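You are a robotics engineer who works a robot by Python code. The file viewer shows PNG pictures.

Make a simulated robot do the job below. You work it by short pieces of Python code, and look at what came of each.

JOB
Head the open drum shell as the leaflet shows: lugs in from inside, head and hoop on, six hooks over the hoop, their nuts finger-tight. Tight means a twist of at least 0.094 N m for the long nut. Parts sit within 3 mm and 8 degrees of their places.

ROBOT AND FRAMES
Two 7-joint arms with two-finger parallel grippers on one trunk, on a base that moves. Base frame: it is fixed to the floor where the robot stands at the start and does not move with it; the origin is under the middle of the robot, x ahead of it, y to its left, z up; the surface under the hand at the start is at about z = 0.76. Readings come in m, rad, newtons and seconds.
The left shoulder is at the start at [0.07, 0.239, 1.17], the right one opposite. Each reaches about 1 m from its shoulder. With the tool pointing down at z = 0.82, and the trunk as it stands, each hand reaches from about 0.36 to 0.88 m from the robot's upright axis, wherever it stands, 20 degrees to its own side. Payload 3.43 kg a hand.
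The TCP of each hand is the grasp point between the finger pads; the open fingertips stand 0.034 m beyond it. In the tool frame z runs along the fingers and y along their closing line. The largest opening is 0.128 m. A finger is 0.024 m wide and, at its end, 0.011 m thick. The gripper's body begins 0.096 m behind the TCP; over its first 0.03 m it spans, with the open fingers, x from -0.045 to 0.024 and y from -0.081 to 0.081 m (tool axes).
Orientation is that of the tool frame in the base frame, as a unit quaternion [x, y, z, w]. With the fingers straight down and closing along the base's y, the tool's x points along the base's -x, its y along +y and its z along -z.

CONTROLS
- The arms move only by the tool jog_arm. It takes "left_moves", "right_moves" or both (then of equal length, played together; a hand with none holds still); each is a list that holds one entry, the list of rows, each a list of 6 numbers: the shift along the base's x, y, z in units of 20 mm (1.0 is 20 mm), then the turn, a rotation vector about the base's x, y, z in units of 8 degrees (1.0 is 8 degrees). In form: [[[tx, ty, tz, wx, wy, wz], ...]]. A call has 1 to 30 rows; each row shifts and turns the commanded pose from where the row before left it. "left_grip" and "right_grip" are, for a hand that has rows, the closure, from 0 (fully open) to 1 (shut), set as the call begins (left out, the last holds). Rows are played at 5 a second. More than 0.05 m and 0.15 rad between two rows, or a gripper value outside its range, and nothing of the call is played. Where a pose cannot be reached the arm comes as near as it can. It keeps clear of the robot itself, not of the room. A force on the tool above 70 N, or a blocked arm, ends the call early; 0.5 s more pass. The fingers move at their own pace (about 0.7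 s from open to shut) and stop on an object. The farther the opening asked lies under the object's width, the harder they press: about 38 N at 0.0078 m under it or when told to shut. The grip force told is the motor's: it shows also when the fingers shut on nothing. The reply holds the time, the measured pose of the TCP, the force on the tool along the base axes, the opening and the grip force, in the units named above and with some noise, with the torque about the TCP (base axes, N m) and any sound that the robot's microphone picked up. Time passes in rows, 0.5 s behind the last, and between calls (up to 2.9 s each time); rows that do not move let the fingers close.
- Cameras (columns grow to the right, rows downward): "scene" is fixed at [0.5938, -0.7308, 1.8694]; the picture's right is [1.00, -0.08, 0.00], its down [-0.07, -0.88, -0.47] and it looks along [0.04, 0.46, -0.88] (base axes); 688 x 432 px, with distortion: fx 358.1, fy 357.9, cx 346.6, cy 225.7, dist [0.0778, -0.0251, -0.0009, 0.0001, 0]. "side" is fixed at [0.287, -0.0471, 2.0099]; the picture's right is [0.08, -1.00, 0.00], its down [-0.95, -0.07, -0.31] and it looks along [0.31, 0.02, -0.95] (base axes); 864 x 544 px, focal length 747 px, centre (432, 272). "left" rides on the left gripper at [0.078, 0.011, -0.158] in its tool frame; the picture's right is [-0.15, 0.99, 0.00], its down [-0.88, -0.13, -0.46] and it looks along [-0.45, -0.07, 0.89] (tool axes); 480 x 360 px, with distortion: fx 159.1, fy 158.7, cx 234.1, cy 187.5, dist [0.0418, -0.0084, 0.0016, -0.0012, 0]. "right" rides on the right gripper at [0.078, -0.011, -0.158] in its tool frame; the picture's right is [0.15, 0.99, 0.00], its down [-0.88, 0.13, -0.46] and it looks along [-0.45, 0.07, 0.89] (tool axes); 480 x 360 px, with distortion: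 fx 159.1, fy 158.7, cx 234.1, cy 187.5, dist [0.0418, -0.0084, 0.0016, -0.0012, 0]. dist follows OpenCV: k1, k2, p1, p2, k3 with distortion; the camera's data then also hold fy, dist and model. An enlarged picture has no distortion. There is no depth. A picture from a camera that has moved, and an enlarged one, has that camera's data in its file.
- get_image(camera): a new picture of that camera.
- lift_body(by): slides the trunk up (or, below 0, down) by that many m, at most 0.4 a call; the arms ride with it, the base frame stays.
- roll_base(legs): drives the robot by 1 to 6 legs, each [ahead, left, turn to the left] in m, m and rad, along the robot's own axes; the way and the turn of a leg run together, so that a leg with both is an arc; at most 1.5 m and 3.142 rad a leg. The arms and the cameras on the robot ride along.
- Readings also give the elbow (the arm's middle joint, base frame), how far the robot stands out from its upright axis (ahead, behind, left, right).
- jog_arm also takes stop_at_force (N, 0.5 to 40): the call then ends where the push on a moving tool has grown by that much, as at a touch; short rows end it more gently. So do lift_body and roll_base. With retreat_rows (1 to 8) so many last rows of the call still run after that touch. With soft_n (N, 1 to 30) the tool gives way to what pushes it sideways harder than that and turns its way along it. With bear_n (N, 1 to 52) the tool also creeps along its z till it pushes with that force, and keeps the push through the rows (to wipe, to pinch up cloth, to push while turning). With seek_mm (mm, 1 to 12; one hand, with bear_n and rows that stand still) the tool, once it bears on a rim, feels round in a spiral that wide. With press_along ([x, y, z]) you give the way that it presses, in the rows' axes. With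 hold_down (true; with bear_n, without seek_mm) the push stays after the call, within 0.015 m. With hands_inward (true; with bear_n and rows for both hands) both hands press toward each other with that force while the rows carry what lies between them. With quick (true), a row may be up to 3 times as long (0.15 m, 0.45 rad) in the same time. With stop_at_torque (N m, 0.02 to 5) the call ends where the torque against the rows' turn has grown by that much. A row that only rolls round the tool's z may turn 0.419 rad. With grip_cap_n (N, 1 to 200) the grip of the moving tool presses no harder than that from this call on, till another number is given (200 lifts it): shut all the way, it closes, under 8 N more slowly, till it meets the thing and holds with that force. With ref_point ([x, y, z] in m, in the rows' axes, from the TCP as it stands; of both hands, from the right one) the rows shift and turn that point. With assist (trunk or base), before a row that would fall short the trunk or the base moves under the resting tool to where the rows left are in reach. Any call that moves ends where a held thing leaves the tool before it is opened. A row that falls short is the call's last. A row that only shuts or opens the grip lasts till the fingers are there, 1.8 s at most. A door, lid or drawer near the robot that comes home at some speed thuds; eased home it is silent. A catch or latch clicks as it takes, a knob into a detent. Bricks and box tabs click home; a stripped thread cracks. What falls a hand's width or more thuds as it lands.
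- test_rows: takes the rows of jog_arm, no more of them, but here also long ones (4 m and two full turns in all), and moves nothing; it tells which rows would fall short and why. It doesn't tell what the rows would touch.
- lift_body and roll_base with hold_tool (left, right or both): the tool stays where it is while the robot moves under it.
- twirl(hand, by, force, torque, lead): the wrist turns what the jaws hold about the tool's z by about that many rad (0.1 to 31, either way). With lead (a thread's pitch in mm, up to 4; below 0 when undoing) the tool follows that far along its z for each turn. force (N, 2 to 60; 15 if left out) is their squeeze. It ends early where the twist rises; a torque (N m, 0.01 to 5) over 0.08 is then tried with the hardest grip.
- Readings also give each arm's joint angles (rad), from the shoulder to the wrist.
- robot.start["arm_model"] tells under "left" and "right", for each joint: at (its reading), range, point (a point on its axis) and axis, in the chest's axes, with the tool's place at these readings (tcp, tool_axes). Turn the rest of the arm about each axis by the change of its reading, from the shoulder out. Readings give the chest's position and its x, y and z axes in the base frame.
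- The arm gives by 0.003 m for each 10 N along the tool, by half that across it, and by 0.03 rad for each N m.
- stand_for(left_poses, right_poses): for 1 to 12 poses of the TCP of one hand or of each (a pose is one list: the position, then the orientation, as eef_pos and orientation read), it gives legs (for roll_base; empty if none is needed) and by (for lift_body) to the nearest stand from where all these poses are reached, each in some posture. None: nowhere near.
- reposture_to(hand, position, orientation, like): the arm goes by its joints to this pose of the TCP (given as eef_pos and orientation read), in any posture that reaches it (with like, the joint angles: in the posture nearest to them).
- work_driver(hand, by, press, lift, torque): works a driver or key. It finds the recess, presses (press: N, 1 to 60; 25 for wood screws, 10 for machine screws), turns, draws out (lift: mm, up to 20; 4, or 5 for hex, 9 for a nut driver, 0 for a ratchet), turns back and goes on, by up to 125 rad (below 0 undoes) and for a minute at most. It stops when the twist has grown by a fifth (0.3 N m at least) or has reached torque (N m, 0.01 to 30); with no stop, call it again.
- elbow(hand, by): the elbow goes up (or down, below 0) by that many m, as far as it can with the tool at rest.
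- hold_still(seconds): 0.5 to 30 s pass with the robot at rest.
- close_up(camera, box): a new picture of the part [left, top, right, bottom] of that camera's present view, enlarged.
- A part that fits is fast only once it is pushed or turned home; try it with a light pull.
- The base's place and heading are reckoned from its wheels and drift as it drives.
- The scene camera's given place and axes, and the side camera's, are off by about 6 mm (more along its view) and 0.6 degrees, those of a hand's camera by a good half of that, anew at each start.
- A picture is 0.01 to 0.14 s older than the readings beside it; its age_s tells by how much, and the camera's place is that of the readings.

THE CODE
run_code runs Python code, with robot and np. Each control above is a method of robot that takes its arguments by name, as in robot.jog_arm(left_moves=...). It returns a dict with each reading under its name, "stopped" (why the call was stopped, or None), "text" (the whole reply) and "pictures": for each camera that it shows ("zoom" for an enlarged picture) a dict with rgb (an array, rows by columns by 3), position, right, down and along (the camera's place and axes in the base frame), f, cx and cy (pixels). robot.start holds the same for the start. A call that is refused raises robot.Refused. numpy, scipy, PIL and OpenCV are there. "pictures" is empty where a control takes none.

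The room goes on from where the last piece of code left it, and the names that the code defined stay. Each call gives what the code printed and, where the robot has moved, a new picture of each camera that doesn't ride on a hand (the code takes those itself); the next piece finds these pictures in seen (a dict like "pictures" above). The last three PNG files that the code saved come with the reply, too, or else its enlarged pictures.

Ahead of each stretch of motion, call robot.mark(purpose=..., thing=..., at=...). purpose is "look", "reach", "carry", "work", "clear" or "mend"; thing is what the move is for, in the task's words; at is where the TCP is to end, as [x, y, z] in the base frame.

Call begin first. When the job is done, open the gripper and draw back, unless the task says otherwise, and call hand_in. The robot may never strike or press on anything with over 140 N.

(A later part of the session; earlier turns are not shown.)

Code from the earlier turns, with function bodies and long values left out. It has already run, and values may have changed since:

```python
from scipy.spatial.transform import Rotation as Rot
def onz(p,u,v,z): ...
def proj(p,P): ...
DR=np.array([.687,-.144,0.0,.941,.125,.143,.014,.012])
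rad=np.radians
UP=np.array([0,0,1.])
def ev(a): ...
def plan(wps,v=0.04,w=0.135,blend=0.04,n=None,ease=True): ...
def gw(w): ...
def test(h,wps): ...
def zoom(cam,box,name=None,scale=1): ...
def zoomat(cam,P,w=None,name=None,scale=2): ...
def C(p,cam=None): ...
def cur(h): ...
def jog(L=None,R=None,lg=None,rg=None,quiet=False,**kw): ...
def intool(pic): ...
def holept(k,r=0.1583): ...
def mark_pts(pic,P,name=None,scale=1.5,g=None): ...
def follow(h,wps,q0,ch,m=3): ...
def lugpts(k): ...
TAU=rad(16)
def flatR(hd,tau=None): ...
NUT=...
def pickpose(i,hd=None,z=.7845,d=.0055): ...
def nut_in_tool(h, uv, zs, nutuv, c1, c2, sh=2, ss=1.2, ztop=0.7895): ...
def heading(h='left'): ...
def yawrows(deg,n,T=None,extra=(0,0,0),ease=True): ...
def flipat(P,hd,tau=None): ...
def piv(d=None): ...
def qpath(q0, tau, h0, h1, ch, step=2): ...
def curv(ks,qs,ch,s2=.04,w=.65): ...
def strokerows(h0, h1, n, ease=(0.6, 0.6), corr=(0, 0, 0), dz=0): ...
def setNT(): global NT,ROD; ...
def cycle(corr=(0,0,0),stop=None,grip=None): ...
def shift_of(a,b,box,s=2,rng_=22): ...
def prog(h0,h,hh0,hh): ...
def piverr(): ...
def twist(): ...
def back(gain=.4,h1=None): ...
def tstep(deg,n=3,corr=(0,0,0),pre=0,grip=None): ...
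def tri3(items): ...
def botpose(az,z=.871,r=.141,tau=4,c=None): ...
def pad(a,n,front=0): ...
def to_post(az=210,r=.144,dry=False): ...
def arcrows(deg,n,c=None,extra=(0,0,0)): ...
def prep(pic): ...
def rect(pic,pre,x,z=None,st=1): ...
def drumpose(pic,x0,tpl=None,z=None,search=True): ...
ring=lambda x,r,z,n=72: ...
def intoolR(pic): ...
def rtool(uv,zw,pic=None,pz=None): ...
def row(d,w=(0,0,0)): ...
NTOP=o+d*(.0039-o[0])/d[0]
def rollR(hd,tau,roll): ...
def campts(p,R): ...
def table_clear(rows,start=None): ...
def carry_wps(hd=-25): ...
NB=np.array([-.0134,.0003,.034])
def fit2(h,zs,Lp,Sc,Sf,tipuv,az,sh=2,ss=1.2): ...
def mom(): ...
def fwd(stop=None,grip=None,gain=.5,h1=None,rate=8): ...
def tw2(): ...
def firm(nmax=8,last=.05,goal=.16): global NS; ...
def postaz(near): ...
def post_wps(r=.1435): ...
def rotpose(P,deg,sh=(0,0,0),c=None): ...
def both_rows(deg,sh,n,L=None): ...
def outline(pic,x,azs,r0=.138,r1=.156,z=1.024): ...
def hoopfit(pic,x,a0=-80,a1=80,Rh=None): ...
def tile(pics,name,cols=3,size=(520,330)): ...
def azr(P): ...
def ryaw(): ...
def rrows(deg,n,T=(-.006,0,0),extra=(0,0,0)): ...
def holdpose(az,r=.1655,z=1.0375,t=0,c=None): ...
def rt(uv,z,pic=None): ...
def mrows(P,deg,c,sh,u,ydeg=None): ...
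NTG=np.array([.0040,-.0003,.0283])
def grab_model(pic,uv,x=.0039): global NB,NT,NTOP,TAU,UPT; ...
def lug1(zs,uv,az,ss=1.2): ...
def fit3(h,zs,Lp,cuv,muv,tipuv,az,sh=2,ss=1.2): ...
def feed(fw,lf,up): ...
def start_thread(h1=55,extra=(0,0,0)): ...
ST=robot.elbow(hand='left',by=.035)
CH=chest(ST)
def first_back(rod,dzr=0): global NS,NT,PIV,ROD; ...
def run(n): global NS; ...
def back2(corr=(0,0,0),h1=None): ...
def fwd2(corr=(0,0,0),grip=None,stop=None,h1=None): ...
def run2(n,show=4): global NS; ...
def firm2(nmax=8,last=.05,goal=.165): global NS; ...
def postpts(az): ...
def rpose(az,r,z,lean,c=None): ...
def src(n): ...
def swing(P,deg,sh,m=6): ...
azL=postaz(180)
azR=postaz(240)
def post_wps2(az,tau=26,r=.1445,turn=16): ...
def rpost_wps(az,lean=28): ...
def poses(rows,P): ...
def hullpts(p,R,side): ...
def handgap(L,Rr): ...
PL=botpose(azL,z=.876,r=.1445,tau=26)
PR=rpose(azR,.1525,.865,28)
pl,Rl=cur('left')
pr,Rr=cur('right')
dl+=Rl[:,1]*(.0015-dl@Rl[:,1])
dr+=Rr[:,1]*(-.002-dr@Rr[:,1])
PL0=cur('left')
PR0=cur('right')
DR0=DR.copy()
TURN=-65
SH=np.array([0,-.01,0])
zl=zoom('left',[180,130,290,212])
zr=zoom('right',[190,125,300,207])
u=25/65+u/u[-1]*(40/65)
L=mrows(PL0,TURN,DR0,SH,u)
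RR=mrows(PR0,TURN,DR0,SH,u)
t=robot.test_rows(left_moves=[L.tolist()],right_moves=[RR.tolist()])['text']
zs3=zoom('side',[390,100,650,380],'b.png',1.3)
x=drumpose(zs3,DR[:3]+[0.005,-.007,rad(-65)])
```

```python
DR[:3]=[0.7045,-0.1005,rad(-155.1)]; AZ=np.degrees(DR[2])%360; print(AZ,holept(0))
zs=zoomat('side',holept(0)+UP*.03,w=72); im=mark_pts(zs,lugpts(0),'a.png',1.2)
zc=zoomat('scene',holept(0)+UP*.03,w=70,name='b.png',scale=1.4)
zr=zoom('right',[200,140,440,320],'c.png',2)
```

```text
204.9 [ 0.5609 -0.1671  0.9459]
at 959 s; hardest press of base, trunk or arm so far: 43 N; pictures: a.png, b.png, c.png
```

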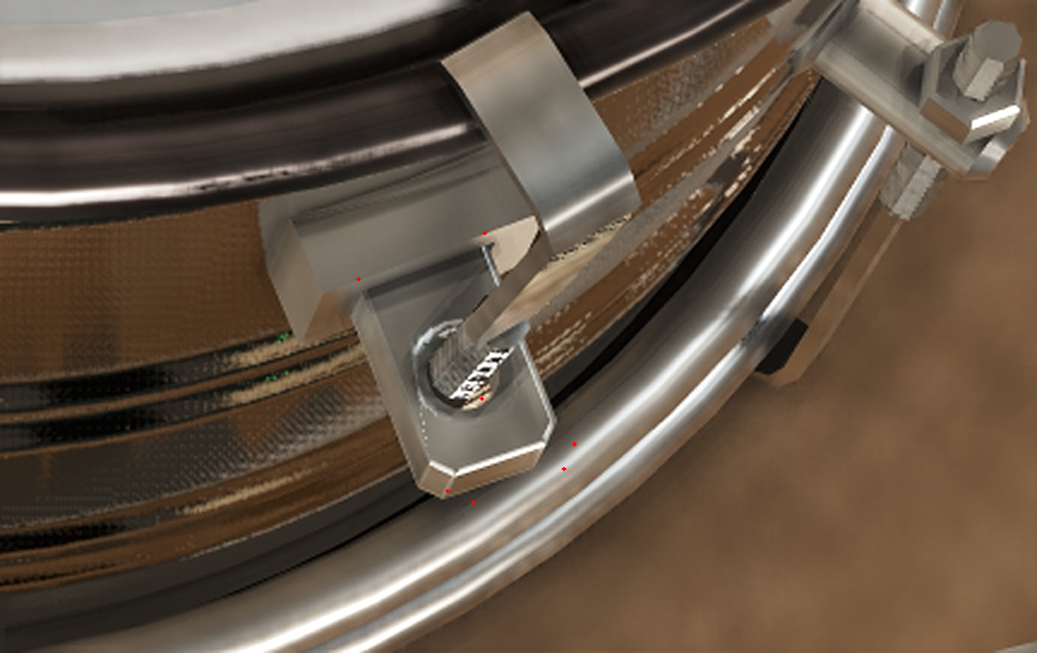

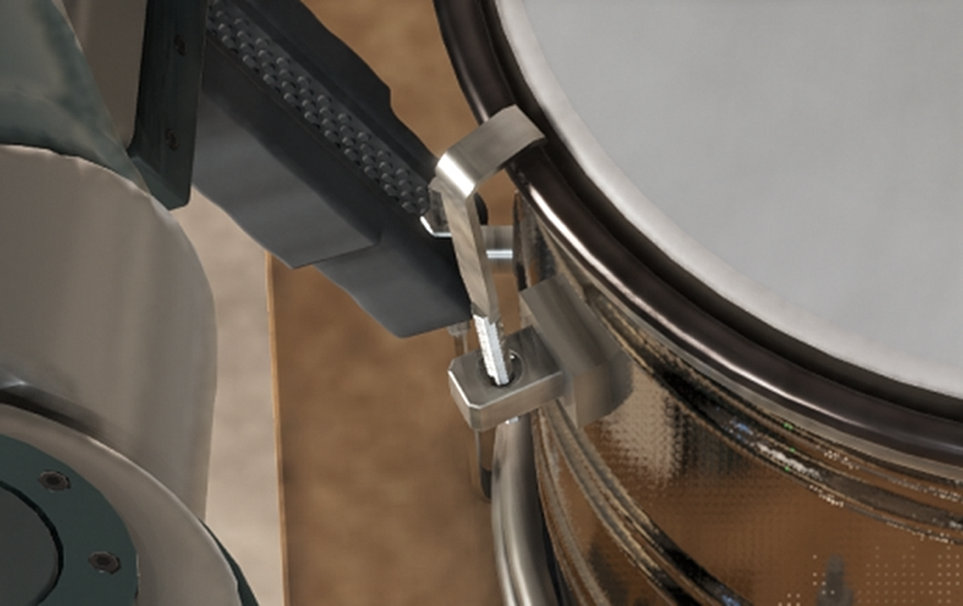

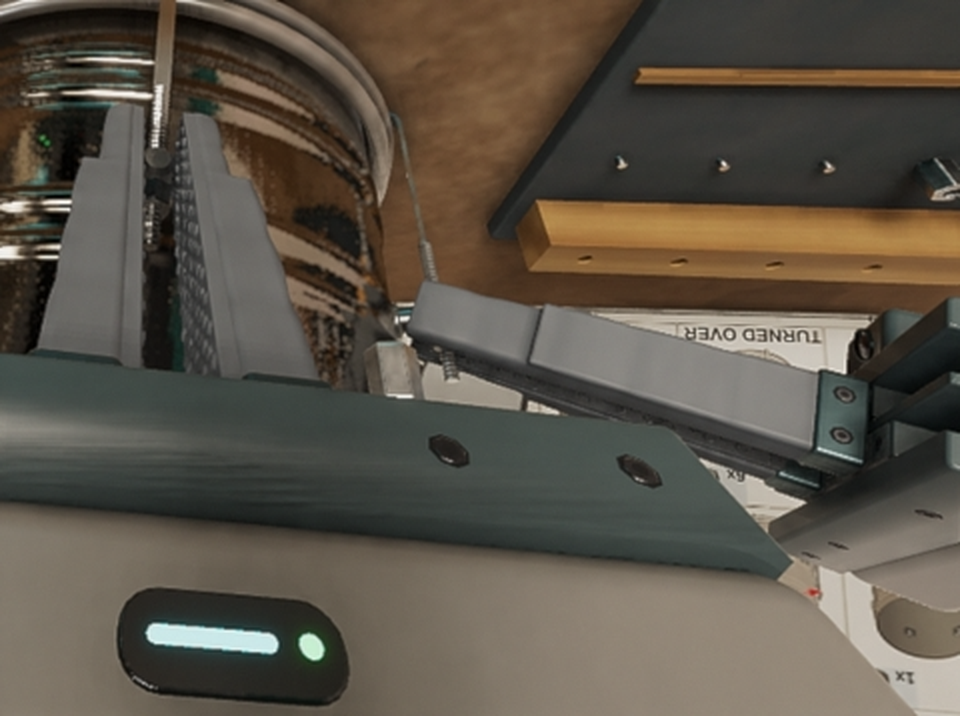

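```python
print(np.degrees(TAU),NUT[2])
c=[onz(C(zs),u/1.2,v/1.2,1.030) for u,v in((443,62),(530,12),(537,215),(635,175))]; m=np.mean(c[2:],0)
H0=lug1(zs,(453,473),AZ); print('hole',H0.round(4),'r',np.hypot(*(H0-DR[:3])[:2]).round(4))
o=ev(rad(AZ)); t=np.cross(UP,o)
for q in c: print(((q-DR[:3])@o).round(4),((q-DR[:3])@t).round(4))
print('hole t',((H0-DR[:3])@t).round(4))
def toHook(az,t=0):
    p,R=cur('right'); a0=az-30
    return [rpose(a0,.185,.897,28),rpose(a0+15,.21,.97,14),holdpose(az,r=.2,t=t),holdpose(az,t=t)]
def toNut(i):
    p,R=cur('left'); P=pickpose(i); b=p-R[:,2]*.035+UP*.004
    return [(b,R,.02),(np.array([.585,(b[1]+P[0][1])/2+.02,.885]),flatR(rad(-10),rad(22)),.06),(P[0]+UP*.05,P[1],.025),(P[0]+UP*.010,P[1])]
WR=toHook(AZ); WL=toNut(2)
print(test('right',WR)[:300]); print(test('left',WL)[:300])
rowsL=plan([cur('left')]+WL,v=.035); rowsR=plan([cur('right')]+WR,v=.03,w=.11,blend=.02); print(len(rowsL),len(rowsR),table_clear(rowsL))
n=max(len(rowsL),len(rowsR)); print(handgap(pad(rowsL,n),pad(rowsR,n)))
AX=H0*[1,1,0]; Hv=flipat(AX+UP*.9155,rad(-17)); p=WL[-1][0]
Wc=[(p+UP*.022,WL[-1][1]),(np.array([.53,p[1]*.62,.885]),rollR(20,8,-35)),(np.array([.475,p[1]*.15-.03,.905]),rollR(-5,-4,-115)),(Hv[0]-ev(rad(-17))*.04,Hv[1]),Hv,flipat(AX+UP*.9155,rad(15)),flipat(AX+UP*.9155,rad(46))]
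w,o_=follow('left',WL+Wc,ST['left_joint angles'],CH)
for q,e,el in o_: print('  ',q.round(2),round(e,4),el.round(3))
print(test('left',WL+Wc)[:400])
```

```text
15.601113654867747 [0.6327 0.3048 0.7895]
hole [ 0.5638 -0.165   0.9457] r 0.1547
0.1422 -0.0084
0.1406 0.0012
0.1592 -0.0059
0.1588 0.0043
hole t -0.0008
every row is in reach
every row is in reach
17 11 [0.121 0.13  0.129 0.125 0.12  0.116 0.111 0.106 0.1   0.092 0.083 0.074 0.065 0.056 0.045 0.02  0.008]
[0.103 0.121 0.149 0.182 0.215 0.242 0.259 0.277 0.29  0.293 0.294 0.292 0.286 0.283 0.266 0.275 0.278]
   [ 1.22  0.62 -2.4   0.67 -2.66 -1.21  0.82] 0.0002 [0.305 0.167 1.243]
   [ 0.88  1.02 -1.73  1.28 -1.81 -0.43  0.03] 0.0 [0.141 0.25  1.223]
   [ 0.68  0.77 -1.43  1.11 -0.7  -0.84 -0.86] 0.0 [0.177 0.183 1.134]
   [ 0.65  0.68 -1.44  0.92 -0.8  -0.8  -0.73] 0.0 [0.191 0.154 1.11 ]
   [ 0.67  0.73 -1.43  1.03 -0.74 -0.82 -0.8 ] 0.0001 [0.183 0.171 1.124]
   [ 0.45  0.94 -1.34  1.56 -1.04 -0.98 -0.25] 0.0001 [0.085 0.216 1.141]
   [ 0.29  0.91 -1.33  1.67 -1.65 -0.97  1.34] 0.0 [0.049 0.198 1.113]
   [ 0.38  0.63 -1.49  1.47 -1.89 -1.09  2.56] 0.0 [0.116 0.119 1.05 ]
   [ 0.42  0.57 -1.48  1.4  -1.88 -1.05  2.58] 0.0002 [0.141 0.102 1.045]
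   [ 0.23  0.31 -1.24  1.38 -1.66 -1.29  2.08] 0.0001 [ 0.114 -0.009  0.986]
   [ 0.24 -0.04 -1.05  1.05 -1.64 -1.64  1.93] 0.0001 [ 0.156 -0.15   0.979]
every row is in reach
at 959 s; hardest press of base, trunk or arm so far: 43 N; pictures: scene, side
```

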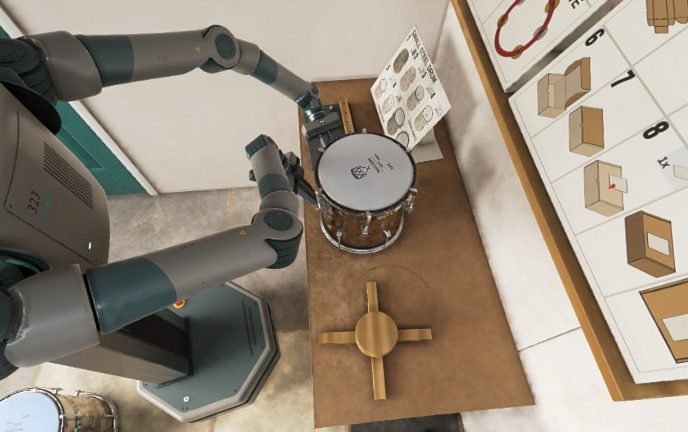

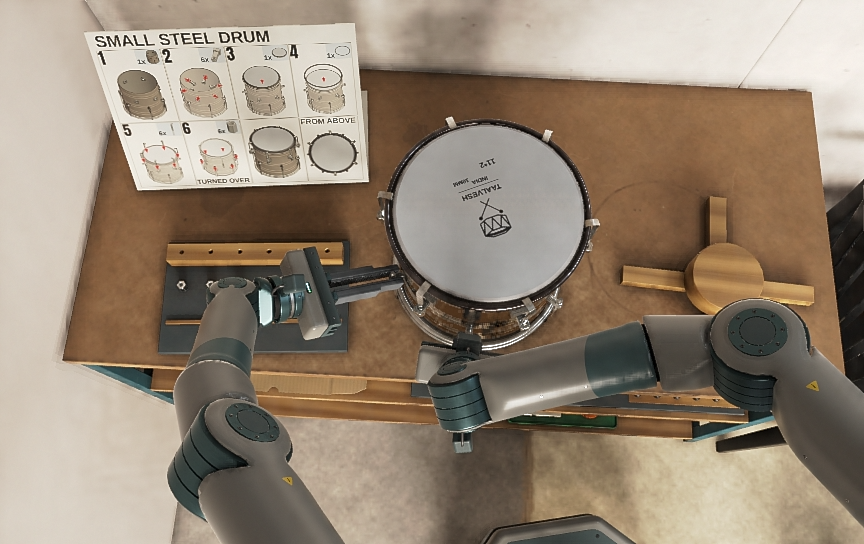

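```python
WR=toHook(AZ,t=-.001); rowsR=plan([cur('right')]+WR,v=.025,w=.10,blend=.02); n=max(len(rowsL),len(rowsR))+1
robot.mark(purpose='reach',thing='hook and nut',at=WL[-1][0].tolist())
jog(pad(rowsL,n,1),pad(rowsR,n,1),lg=gw(.026),rg=gw(.03),quiet=True)
print(ST['stopped'],[l for l in ST['text'].split('\n') if any(k in l for k in('leant','short','sound','heard'))])
for h,T in(('left',WL[-1]),('right',WR[-1])): p,R=cur(h); print(h,(p-T[0]).round(4),np.degrees(Rot.from_matrix(R@T[1].T).as_rotvec()).round(1),ST[h+'_ft_force'],ST[h+'_joint angles'])
zr=zoom('right',[190,140,290,215],'a.png',2); zl=zoom('left',[205,150,265,195],'b.png',2); zs=zoomat('side',NUT[2],w=72,name='c.png',scale=1.2)
```

```text
None []
left [ 0.0011 -0.0001 -0.0015] [ 0.2  0.5 -0.3] [-0.6, -1.1, -0.7] [0.661, 0.695, -1.466, 0.96, -0.778, -0.82, -0.744]
right [ 0.0019  0.0003 -0.0008] [ 0.2  0.3 -0.5] [-0.3, -0.2, 0.1] [1.354, 0.082, -1.581, 1.52, -1.787, 1.527, -1.899]
at 965 s; hardest press of base, trunk or arm so far: 43 N; pictures: scene, side, a.png, b.png, c.png
```

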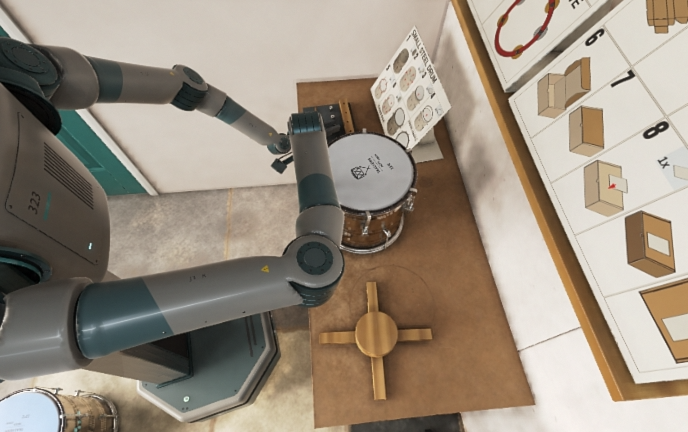

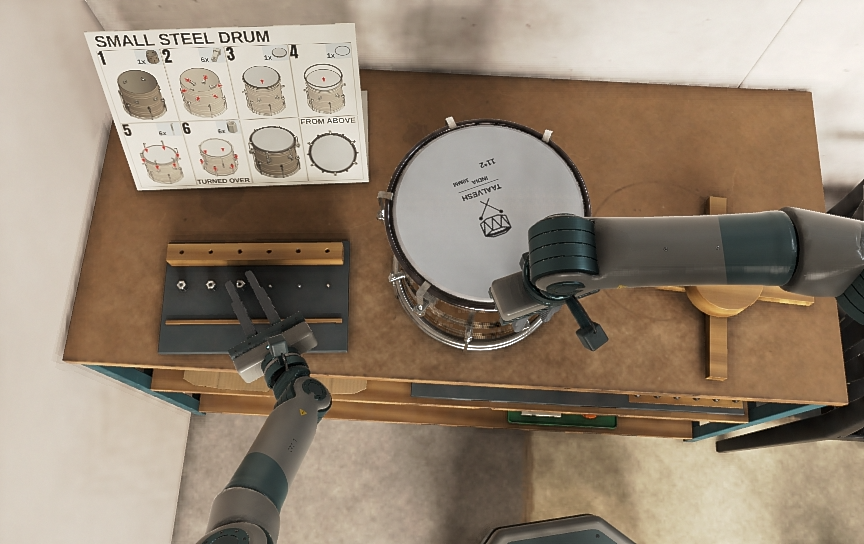

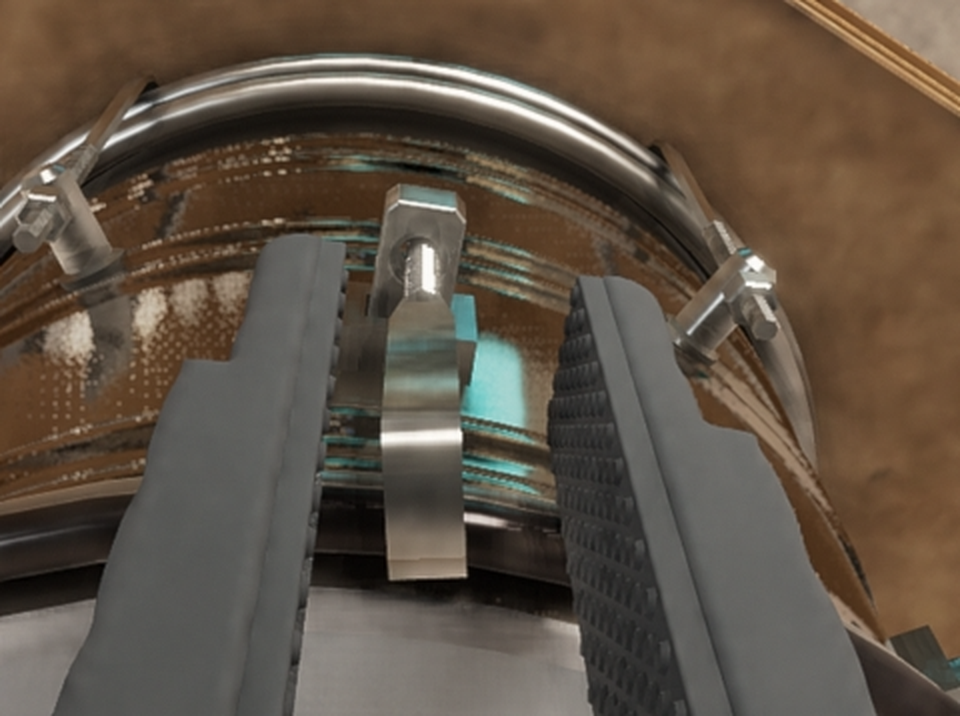

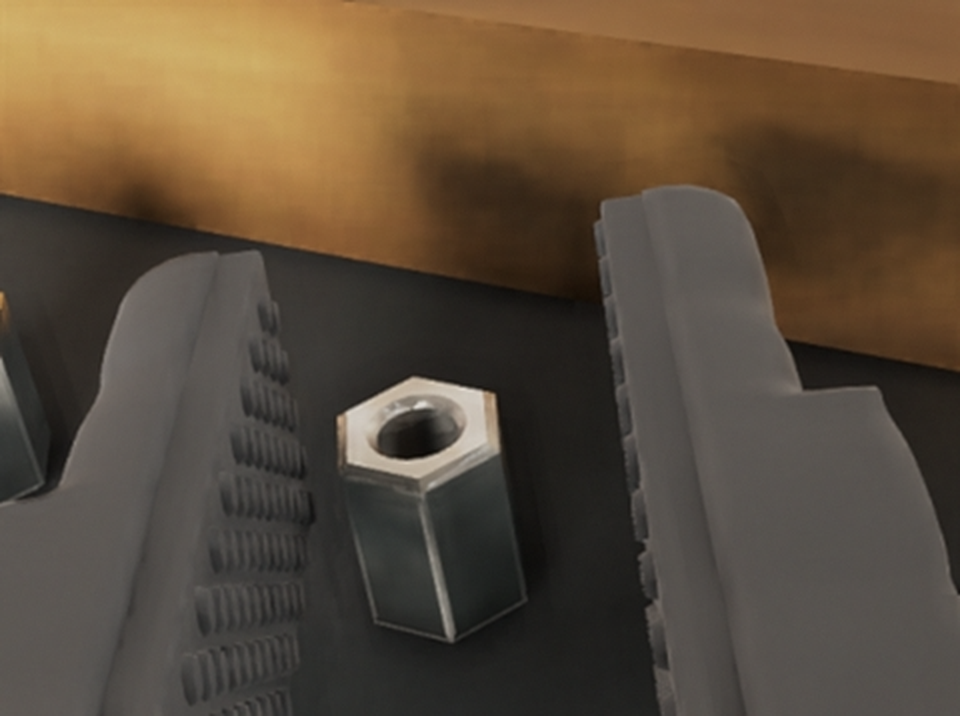

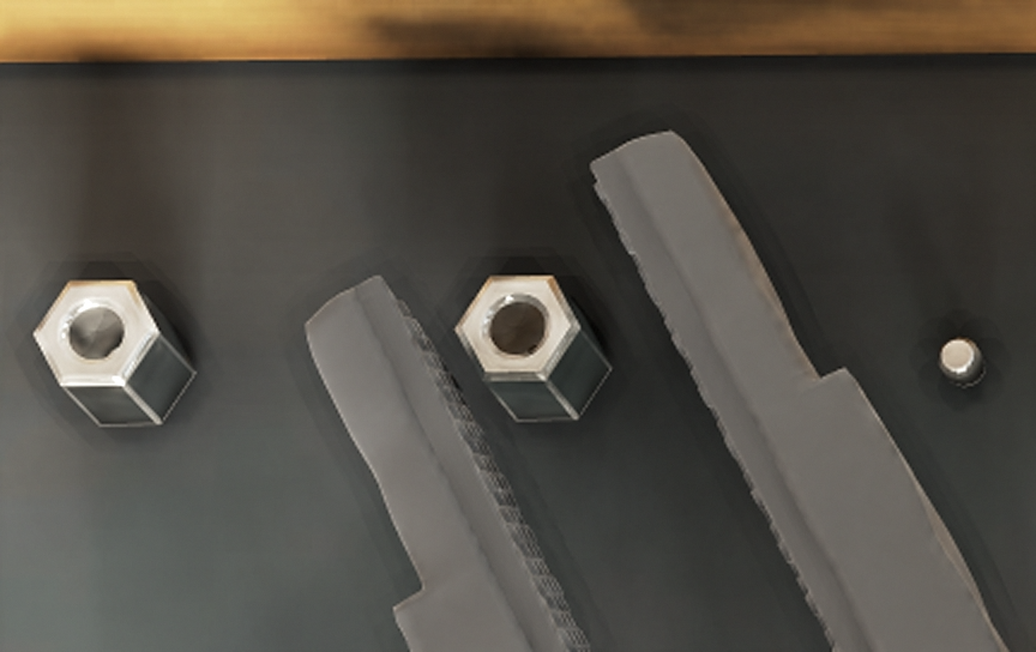

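```python
x,N,T=nut_in_tool(zl,(417,427),zs,(519,324),(380,277),(592,163))
print(NTG,(T-NTG).round(4))
for n_,uv,z in(('hole',(418,266),.9457),('lug tip L',(399,202),.9457),('lug tip R',(455,209),.9457),('claw in',(428,578),1.029),('claw bend',(422,437),1.027),('strap',(420,345),.99)): print(n_,rt(uv,z,zr))
```

```text
tcp err [ 0.0007 -0.0026  0.0003] res mm [ 0.16 -0.13 -0.38  0.29 -0.19  0.04] nut top in tool [-0.0035 -0.003   0.0298] low corner z 0.7805 tilt 15.87 roll -0.48
[ 0.004  -0.0003  0.0283] [-0.0075 -0.0027  0.0015]
hole [-10.7  -3.3  91. ]
lug tip L [ 0.2 -8.1 91. ]
lug tip R [ 0.3  1.5 91. ]
claw in [-22.2  -0.    7.7]
claw bend [-3.4 -3.4  9.7]
strap [-6.8 -3.3 46.7]
at 965 s; hardest press of base, trunk or arm so far: 43 N; pictures: none, as the robot has not moved
```

```python
dl=cur('left')[1]@(T-NTG); dr=cur('right')[1]@np.array([-.0005,-.0031,0]); print(dl.round(4))
robot.mark(purpose='reach',thing='hook and nut',at=(cur('left')[0]+dl).tolist())
jog([row(dl*.55),row(dl*.45)],[row(dr*.55),row(dr*.45)],quiet=True); print(ST['left_ft_force'],ST['right_ft_force'])
zl=zoom('left',[205,150,265,195]); zr=zoom('right',[190,140,290,215]); tile([zl,zr],'c.png',2,(640,480))
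if np.linalg.norm(ST['left_ft_force'])<2.5:
    jog(np.zeros((3,6)),np.zeros((3,6)),lg=gw(.0075),rg=1,quiet=True)
for h in('left','right'): print(h,cur(h)[0].round(4),ST.get(h+'_mean force'),ST[h+'_ft_torque'],ST[h+'_gripper_width'],ST[h+'_gripper_force'])
zr=zoom('right',[190,140,290,215],'a.png',2); zl=zoom('left',[205,150,265,195],'b.png',2)
```

```text
[-0.0021  0.002  -0.0076]
[0.4, -0.4, 0.9] [0.4, 0.2, 0.9]
left [0.6096 0.2894 0.7929] [-0.16, -0.1, 0.33] [-0.03, 0.03, 0.01] 0.0127 21.7
right [ 0.5552 -0.1674  1.0367] [-0.13, 0.04, -0.08] [0.03, 0.01, 0.03] 0.0091 37.7
at 968 s; hardest press of base, trunk or arm so far: 43 N; pictures: scene, side, c.png, a.png, b.png
```

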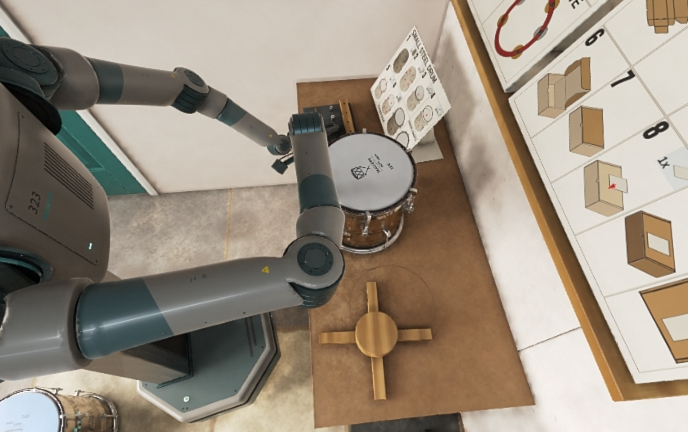

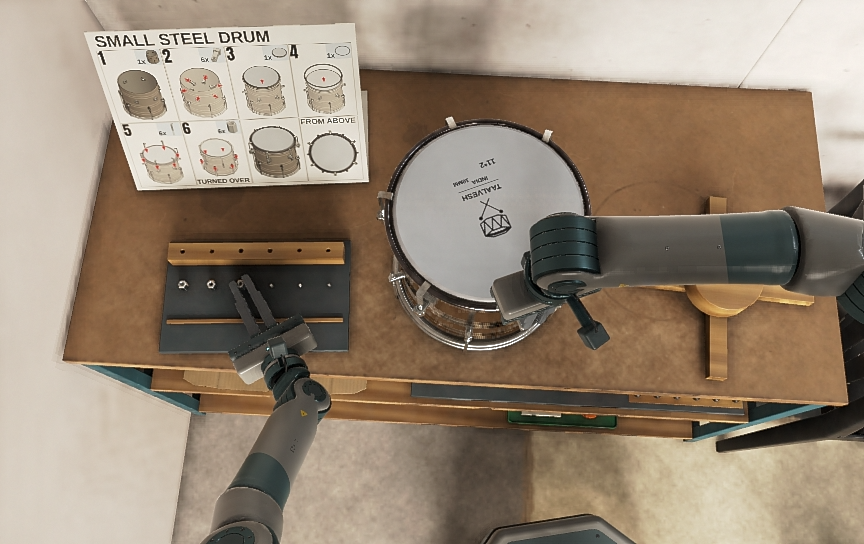

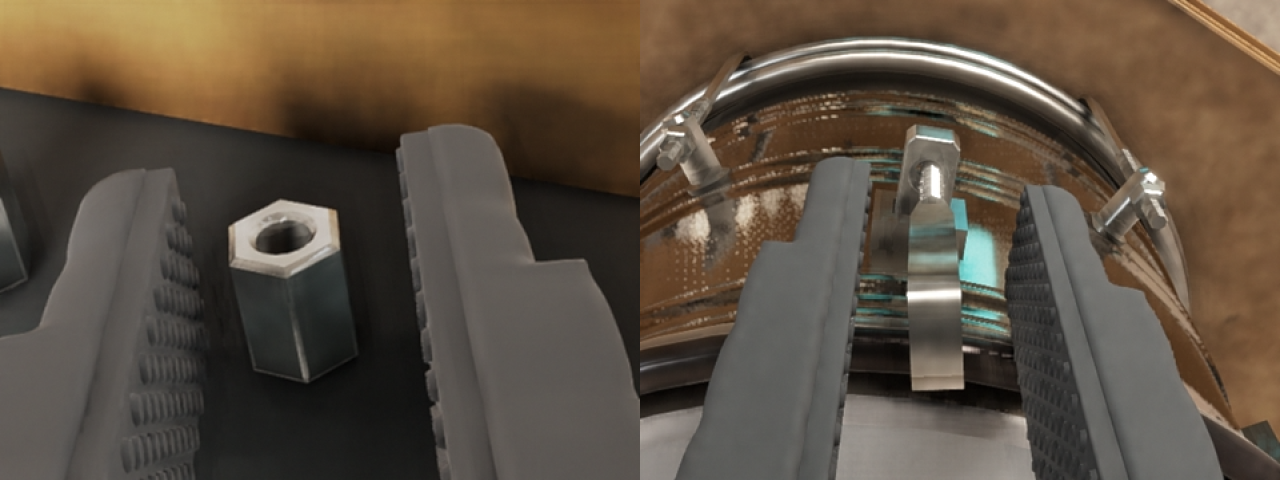

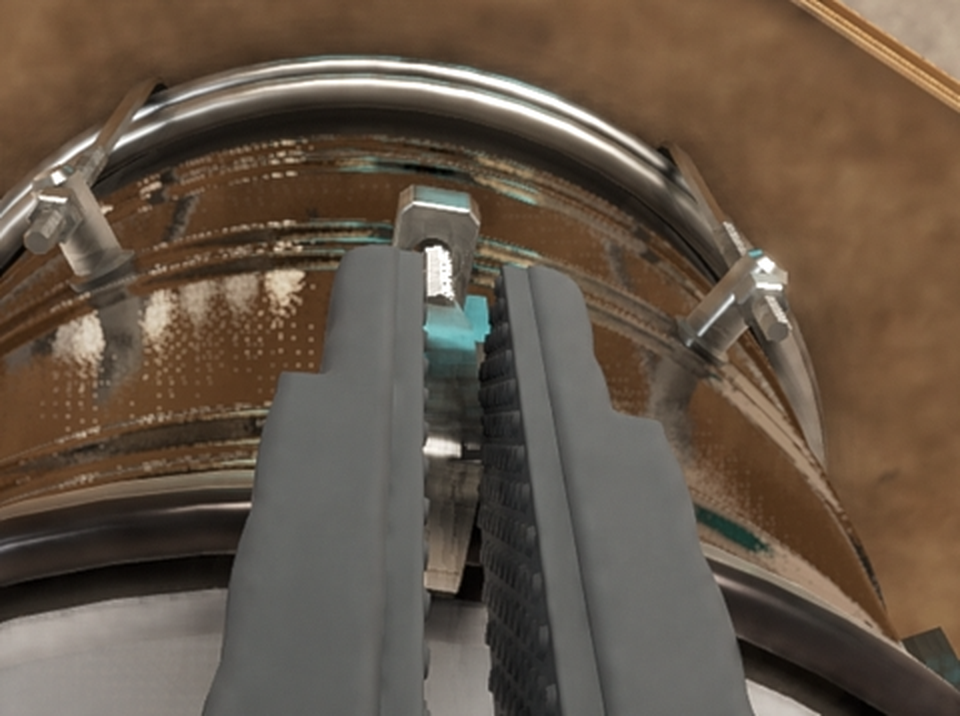

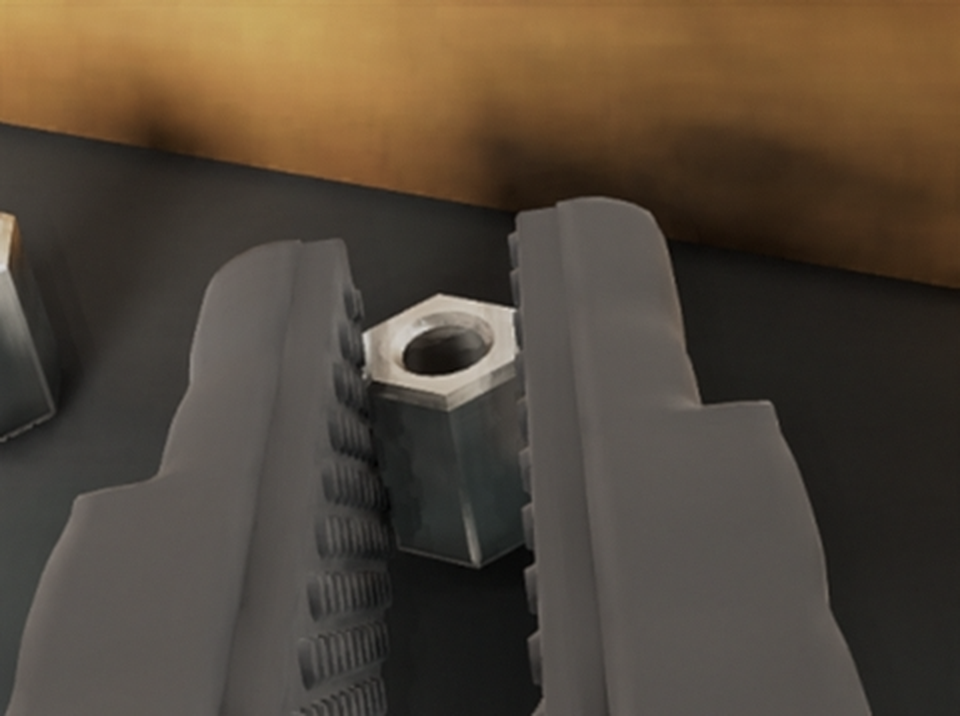

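```python
grab_model(zl,(444,343))
AX=(H0+ev(rad(AZ))*.0035)*[1,1,0]
Wc=carry_wps(-16); rowsL=plan([cur('left')]+Wc,v=.035,w=.145,blend=.03); print(len(rowsL),table_clear(rowsL))
def rtilt(deg,n,piv=(-.018,0,.010),extra=(0,0,0)):
    p,R=cur('right'); v=-(R@np.array(piv)); ax=R[:,1]*rad(deg)/n; Q=Rot.from_rotvec(ax).as_matrix(); o=[]
    for i in range(n): o.append(row(Q@v-v+np.array(extra)/n,ax)); v=Q@v
    return np.array(o)
rowsR=pad(rtilt(4,5,extra=(0,0,-.001)),len(rowsL),1)
print(handgap(rowsL,rowsR).min()); t=test('left',Wc); print(t[:300])
if 'short' not in t:
    robot.mark(purpose='carry',thing='nut',at=Wc[-1][0].tolist())
    jog(rowsL,rowsR,quiet=True)
print(ST['stopped'],[l for l in ST['text'].split('\n') if any(k in l for k in('leant','short','sound','heard'))])
for h in('left','right'): print(h,cur(h)[0].round(4),ST[h+'_ft_force'],ST[h+'_ft_torque'],ST[h+'_gripper_width'],ST[h+'_joint angles'])
print(heading(),(cur('left')[0]-Wc[-1][0]).round(4))
zr=zoom('right',[190,140,290,215],'a.png',2); zl=zoom('left',[205,160,265,205],'b.png',2); zs=zoomat('side',AX+UP*.95,w=72,name='c.png',scale=1.2)
```

```text
NB [-0.0134  0.      0.0329] tau 16.1
27 [0.01  0.023 0.027 0.037 0.05  0.063 0.068 0.073 0.078 0.092 0.097 0.098 0.108 0.109 0.111 0.112 0.114 0.117 0.118 0.121 0.12  0.112 0.106 0.101 0.095 0.074
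 0.063]
0.088
every row is in reach
None []
left [ 0.5334 -0.1576  0.8953] [-0.4, 0.5, -0.4] [0.01, -0.01, 0.01] 0.0127 [0.421, 0.576, -1.492, 1.435, -1.855, -1.061, 2.541]
right [ 0.5558 -0.1667  1.0367] [2.7, -0.2, -0.2] [-0.03, -0.03, -0.03] 0.0091 [1.353, 0.065, -1.571, 1.454, -1.728, 1.555, -1.95]
-16.45616149125777 [-0.0004  0.0011  0.0018]
at 974 s; hardest press of base, trunk or arm so far: 43 N; pictures: scene, side, a.png, b.png, c.png
```

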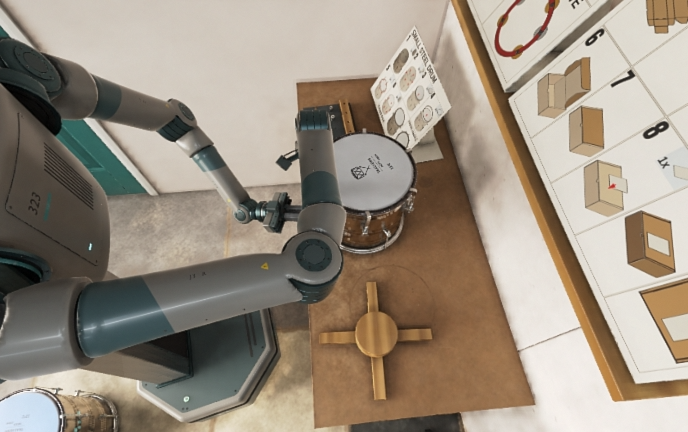

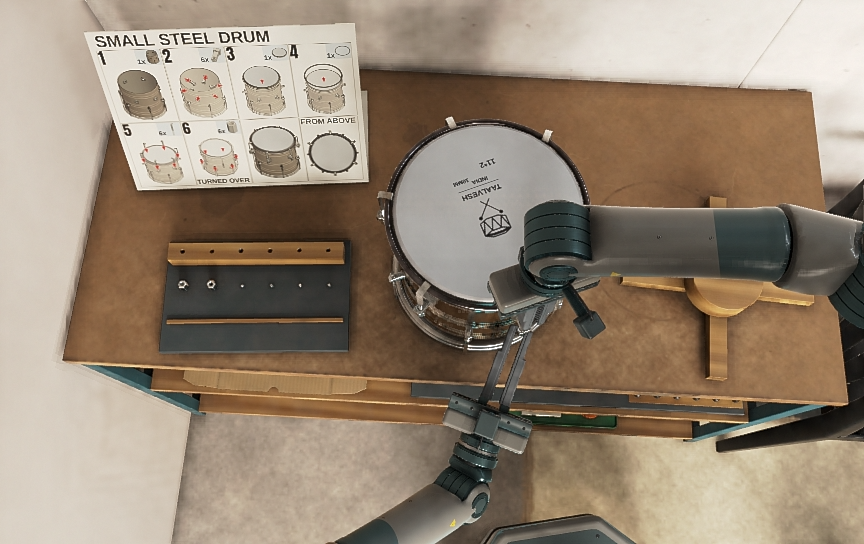

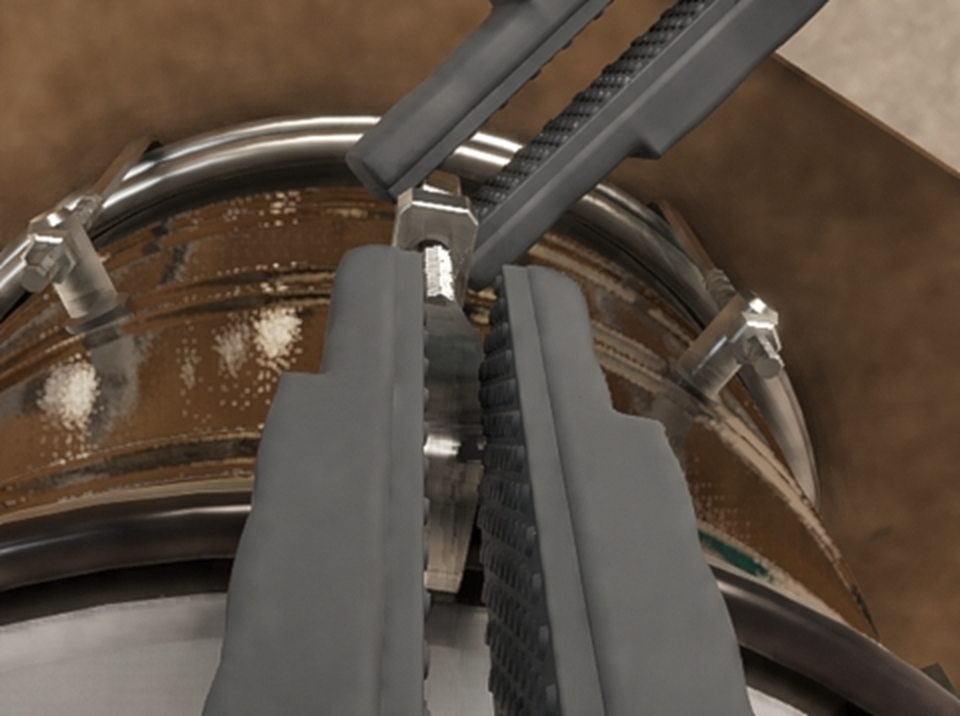

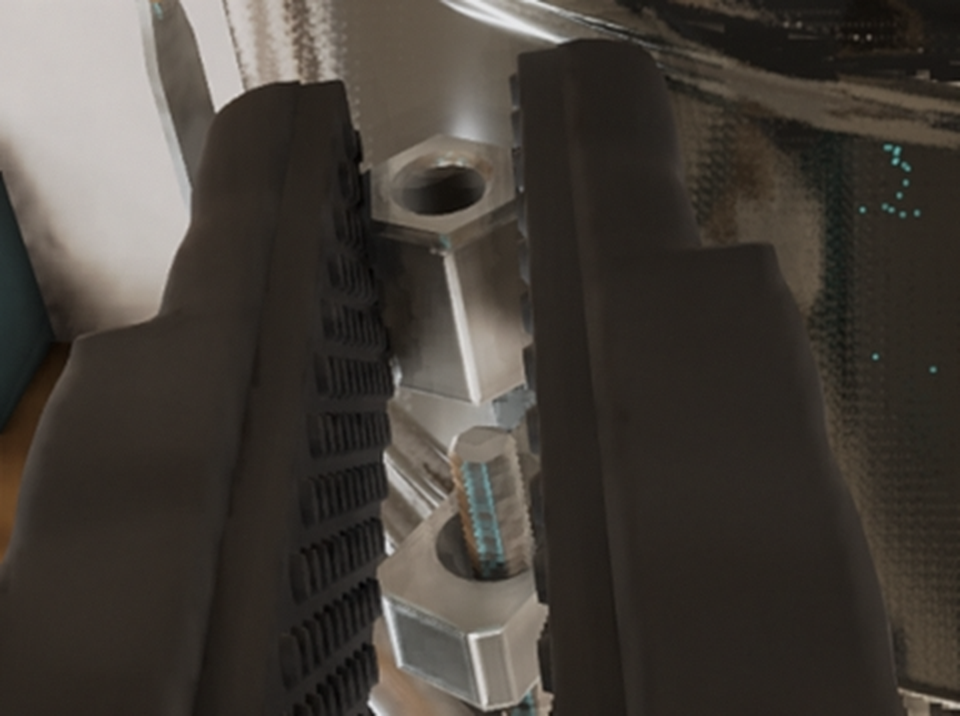

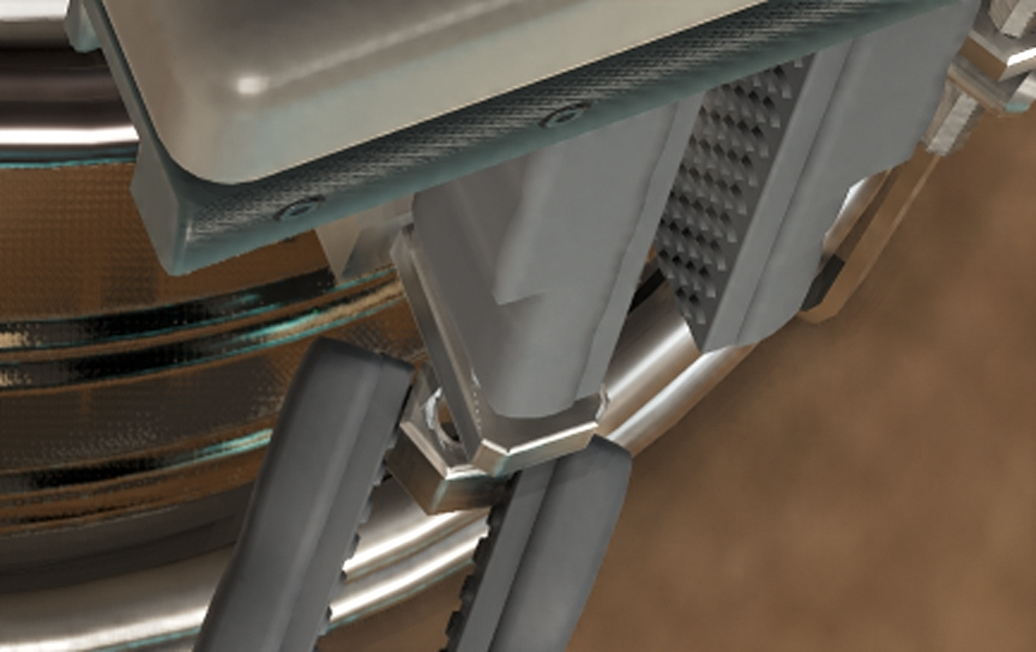

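```python
x,H,D=fit3(zl,zs,[(1,1,(383,600)),(-1,1,(470,633)),(1,0,(398,666)),(-1,0,(483,708))],(508,453),(465,418),(483,443),AZ)
print(D.round(4))
print(proj(intool(zl),np.array([NB,NTOP]))*2)
```

```text
hole [ 0.5593 -0.1668  0.9457] tcp err [-0.0008  0.     -0.0037] res [-0.4  -0.75 -0.38  0.34 -0.14  0.21 -0.13  0.44  0.56  0.31] 
rod tip [ 0.5598 -0.1655  0.9234] at z .923 [ 0.5594 -0.1654  0.923 ] mouth [ 0.5596 -0.1656  0.9133]
  fwd 0.2 left 0.1 up 10.1
  fwd -0.2 left 0.1 up 9.7
[0.     0.0001 0.0099]
[[469.8921 356.9833]
 [443.7601 183.7176]]
at 974 s; hardest press of base, trunk or arm so far: 43 N; pictures: none, as the robot has not moved
```

```python
feed(0,0.1,9.9)
zl=zoom('left',[205,160,265,205],'b.png',2); zs=zoomat('side',AX+UP*.95,w=72,name='c.png',scale=1.2)
print(robot.test_rows(left_moves=[yawrows(47-heading(),13).tolist()])['text'][:300])
```

```text
moved [-0.0007 -0.0004  0.0191] mouth [ 0.5597 -0.166   0.9362] FL [-1.1, -0.4, -1.0] [-0.047 -0.043  0.01 ] FR [0.8, 0.3, 1.6] stopped in row 11 (left hand): the force on the tool changed by as much as was asked; the commanded pose now lies on the row's line, as far along as the tool got
every row is in reach
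at 977 s; hardest press of base, trunk or arm so far: 43 N; pictures: scene, side, b.png, c.png
```

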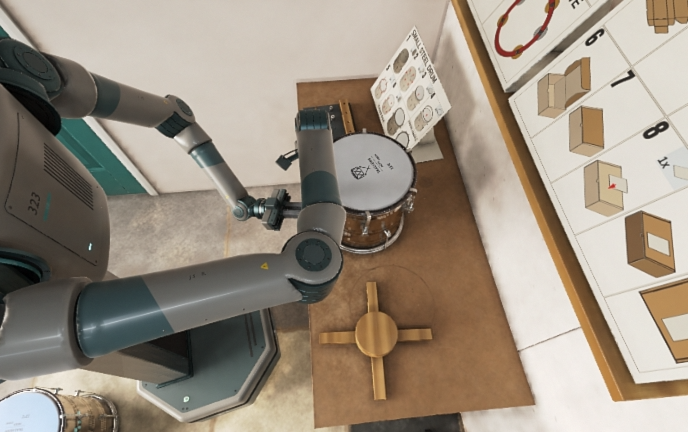

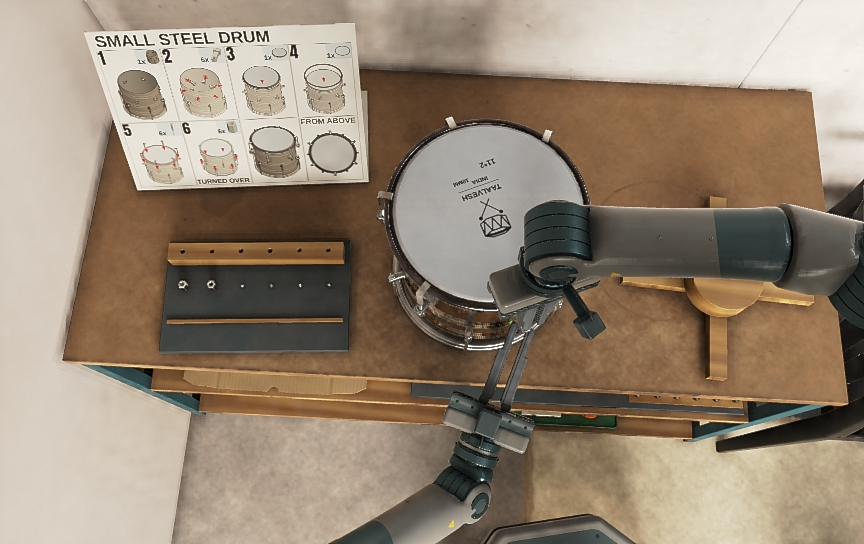

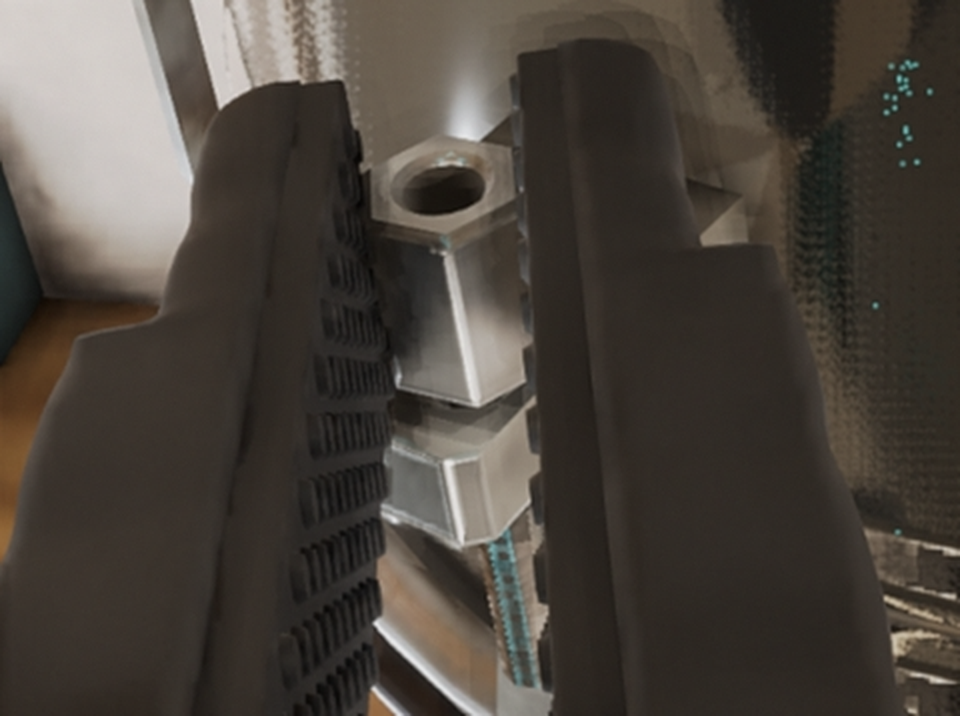

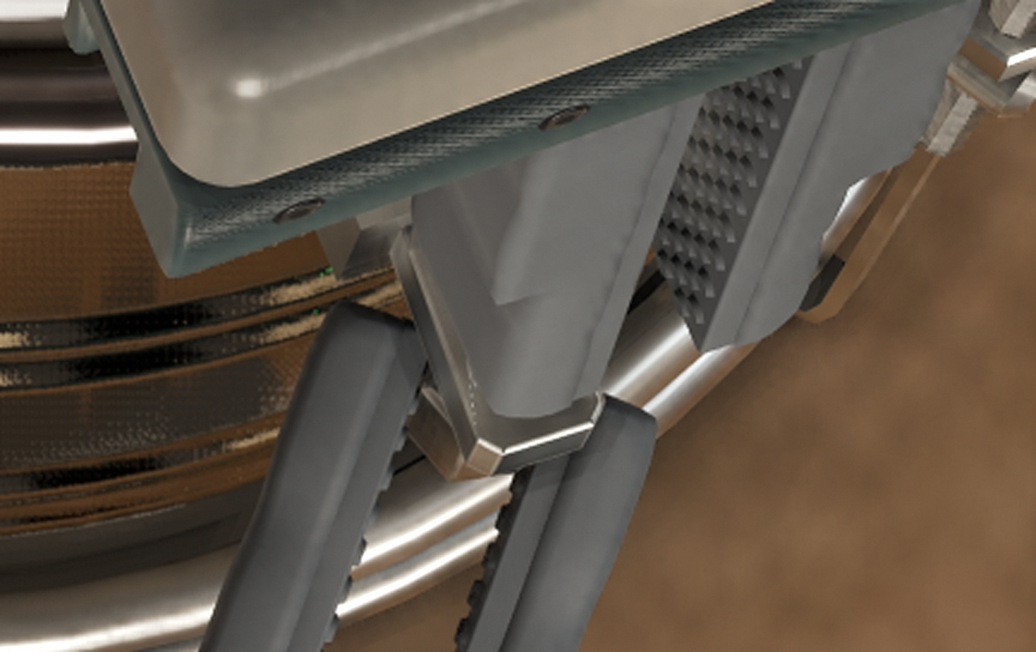

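```python
start_thread(47)
print(ST['left_joint angles'],ST['left_elbow'],ST['hardest press of base, trunk or arm so far'])
zl=zoom('left',[205,160,265,205],'b.png',2); zs=zoomat('side',AX+UP*.95,w=72,name='c.png',scale=1.2); zr=zoom('right',[190,140,290,215],'a.png',2)
```

```text
hd 47.2 mouth [ 0.5596 -0.1657  0.9369] [-0.0001  0.0003  0.0007] FL [-0.9  1.5 -2.9] [-0.028  0.004  0.003] FR [0.8, -2.1, 3.2] None
pull [ 0.0015 -0.0005 -0.0026] [0.57, 1.2, 5.51] [-0.087  0.122 -0.021] [2.67, -0.5, -2.87]
[0.225, -0.021, -1.045, 1.15, -1.646, -1.656, 1.843] [0.1543, -0.1456, 0.975] 43 N
at 981 s; hardest press of base, trunk or arm so far: 43 N; pictures: scene, side, b.png, c.png, a.png
```

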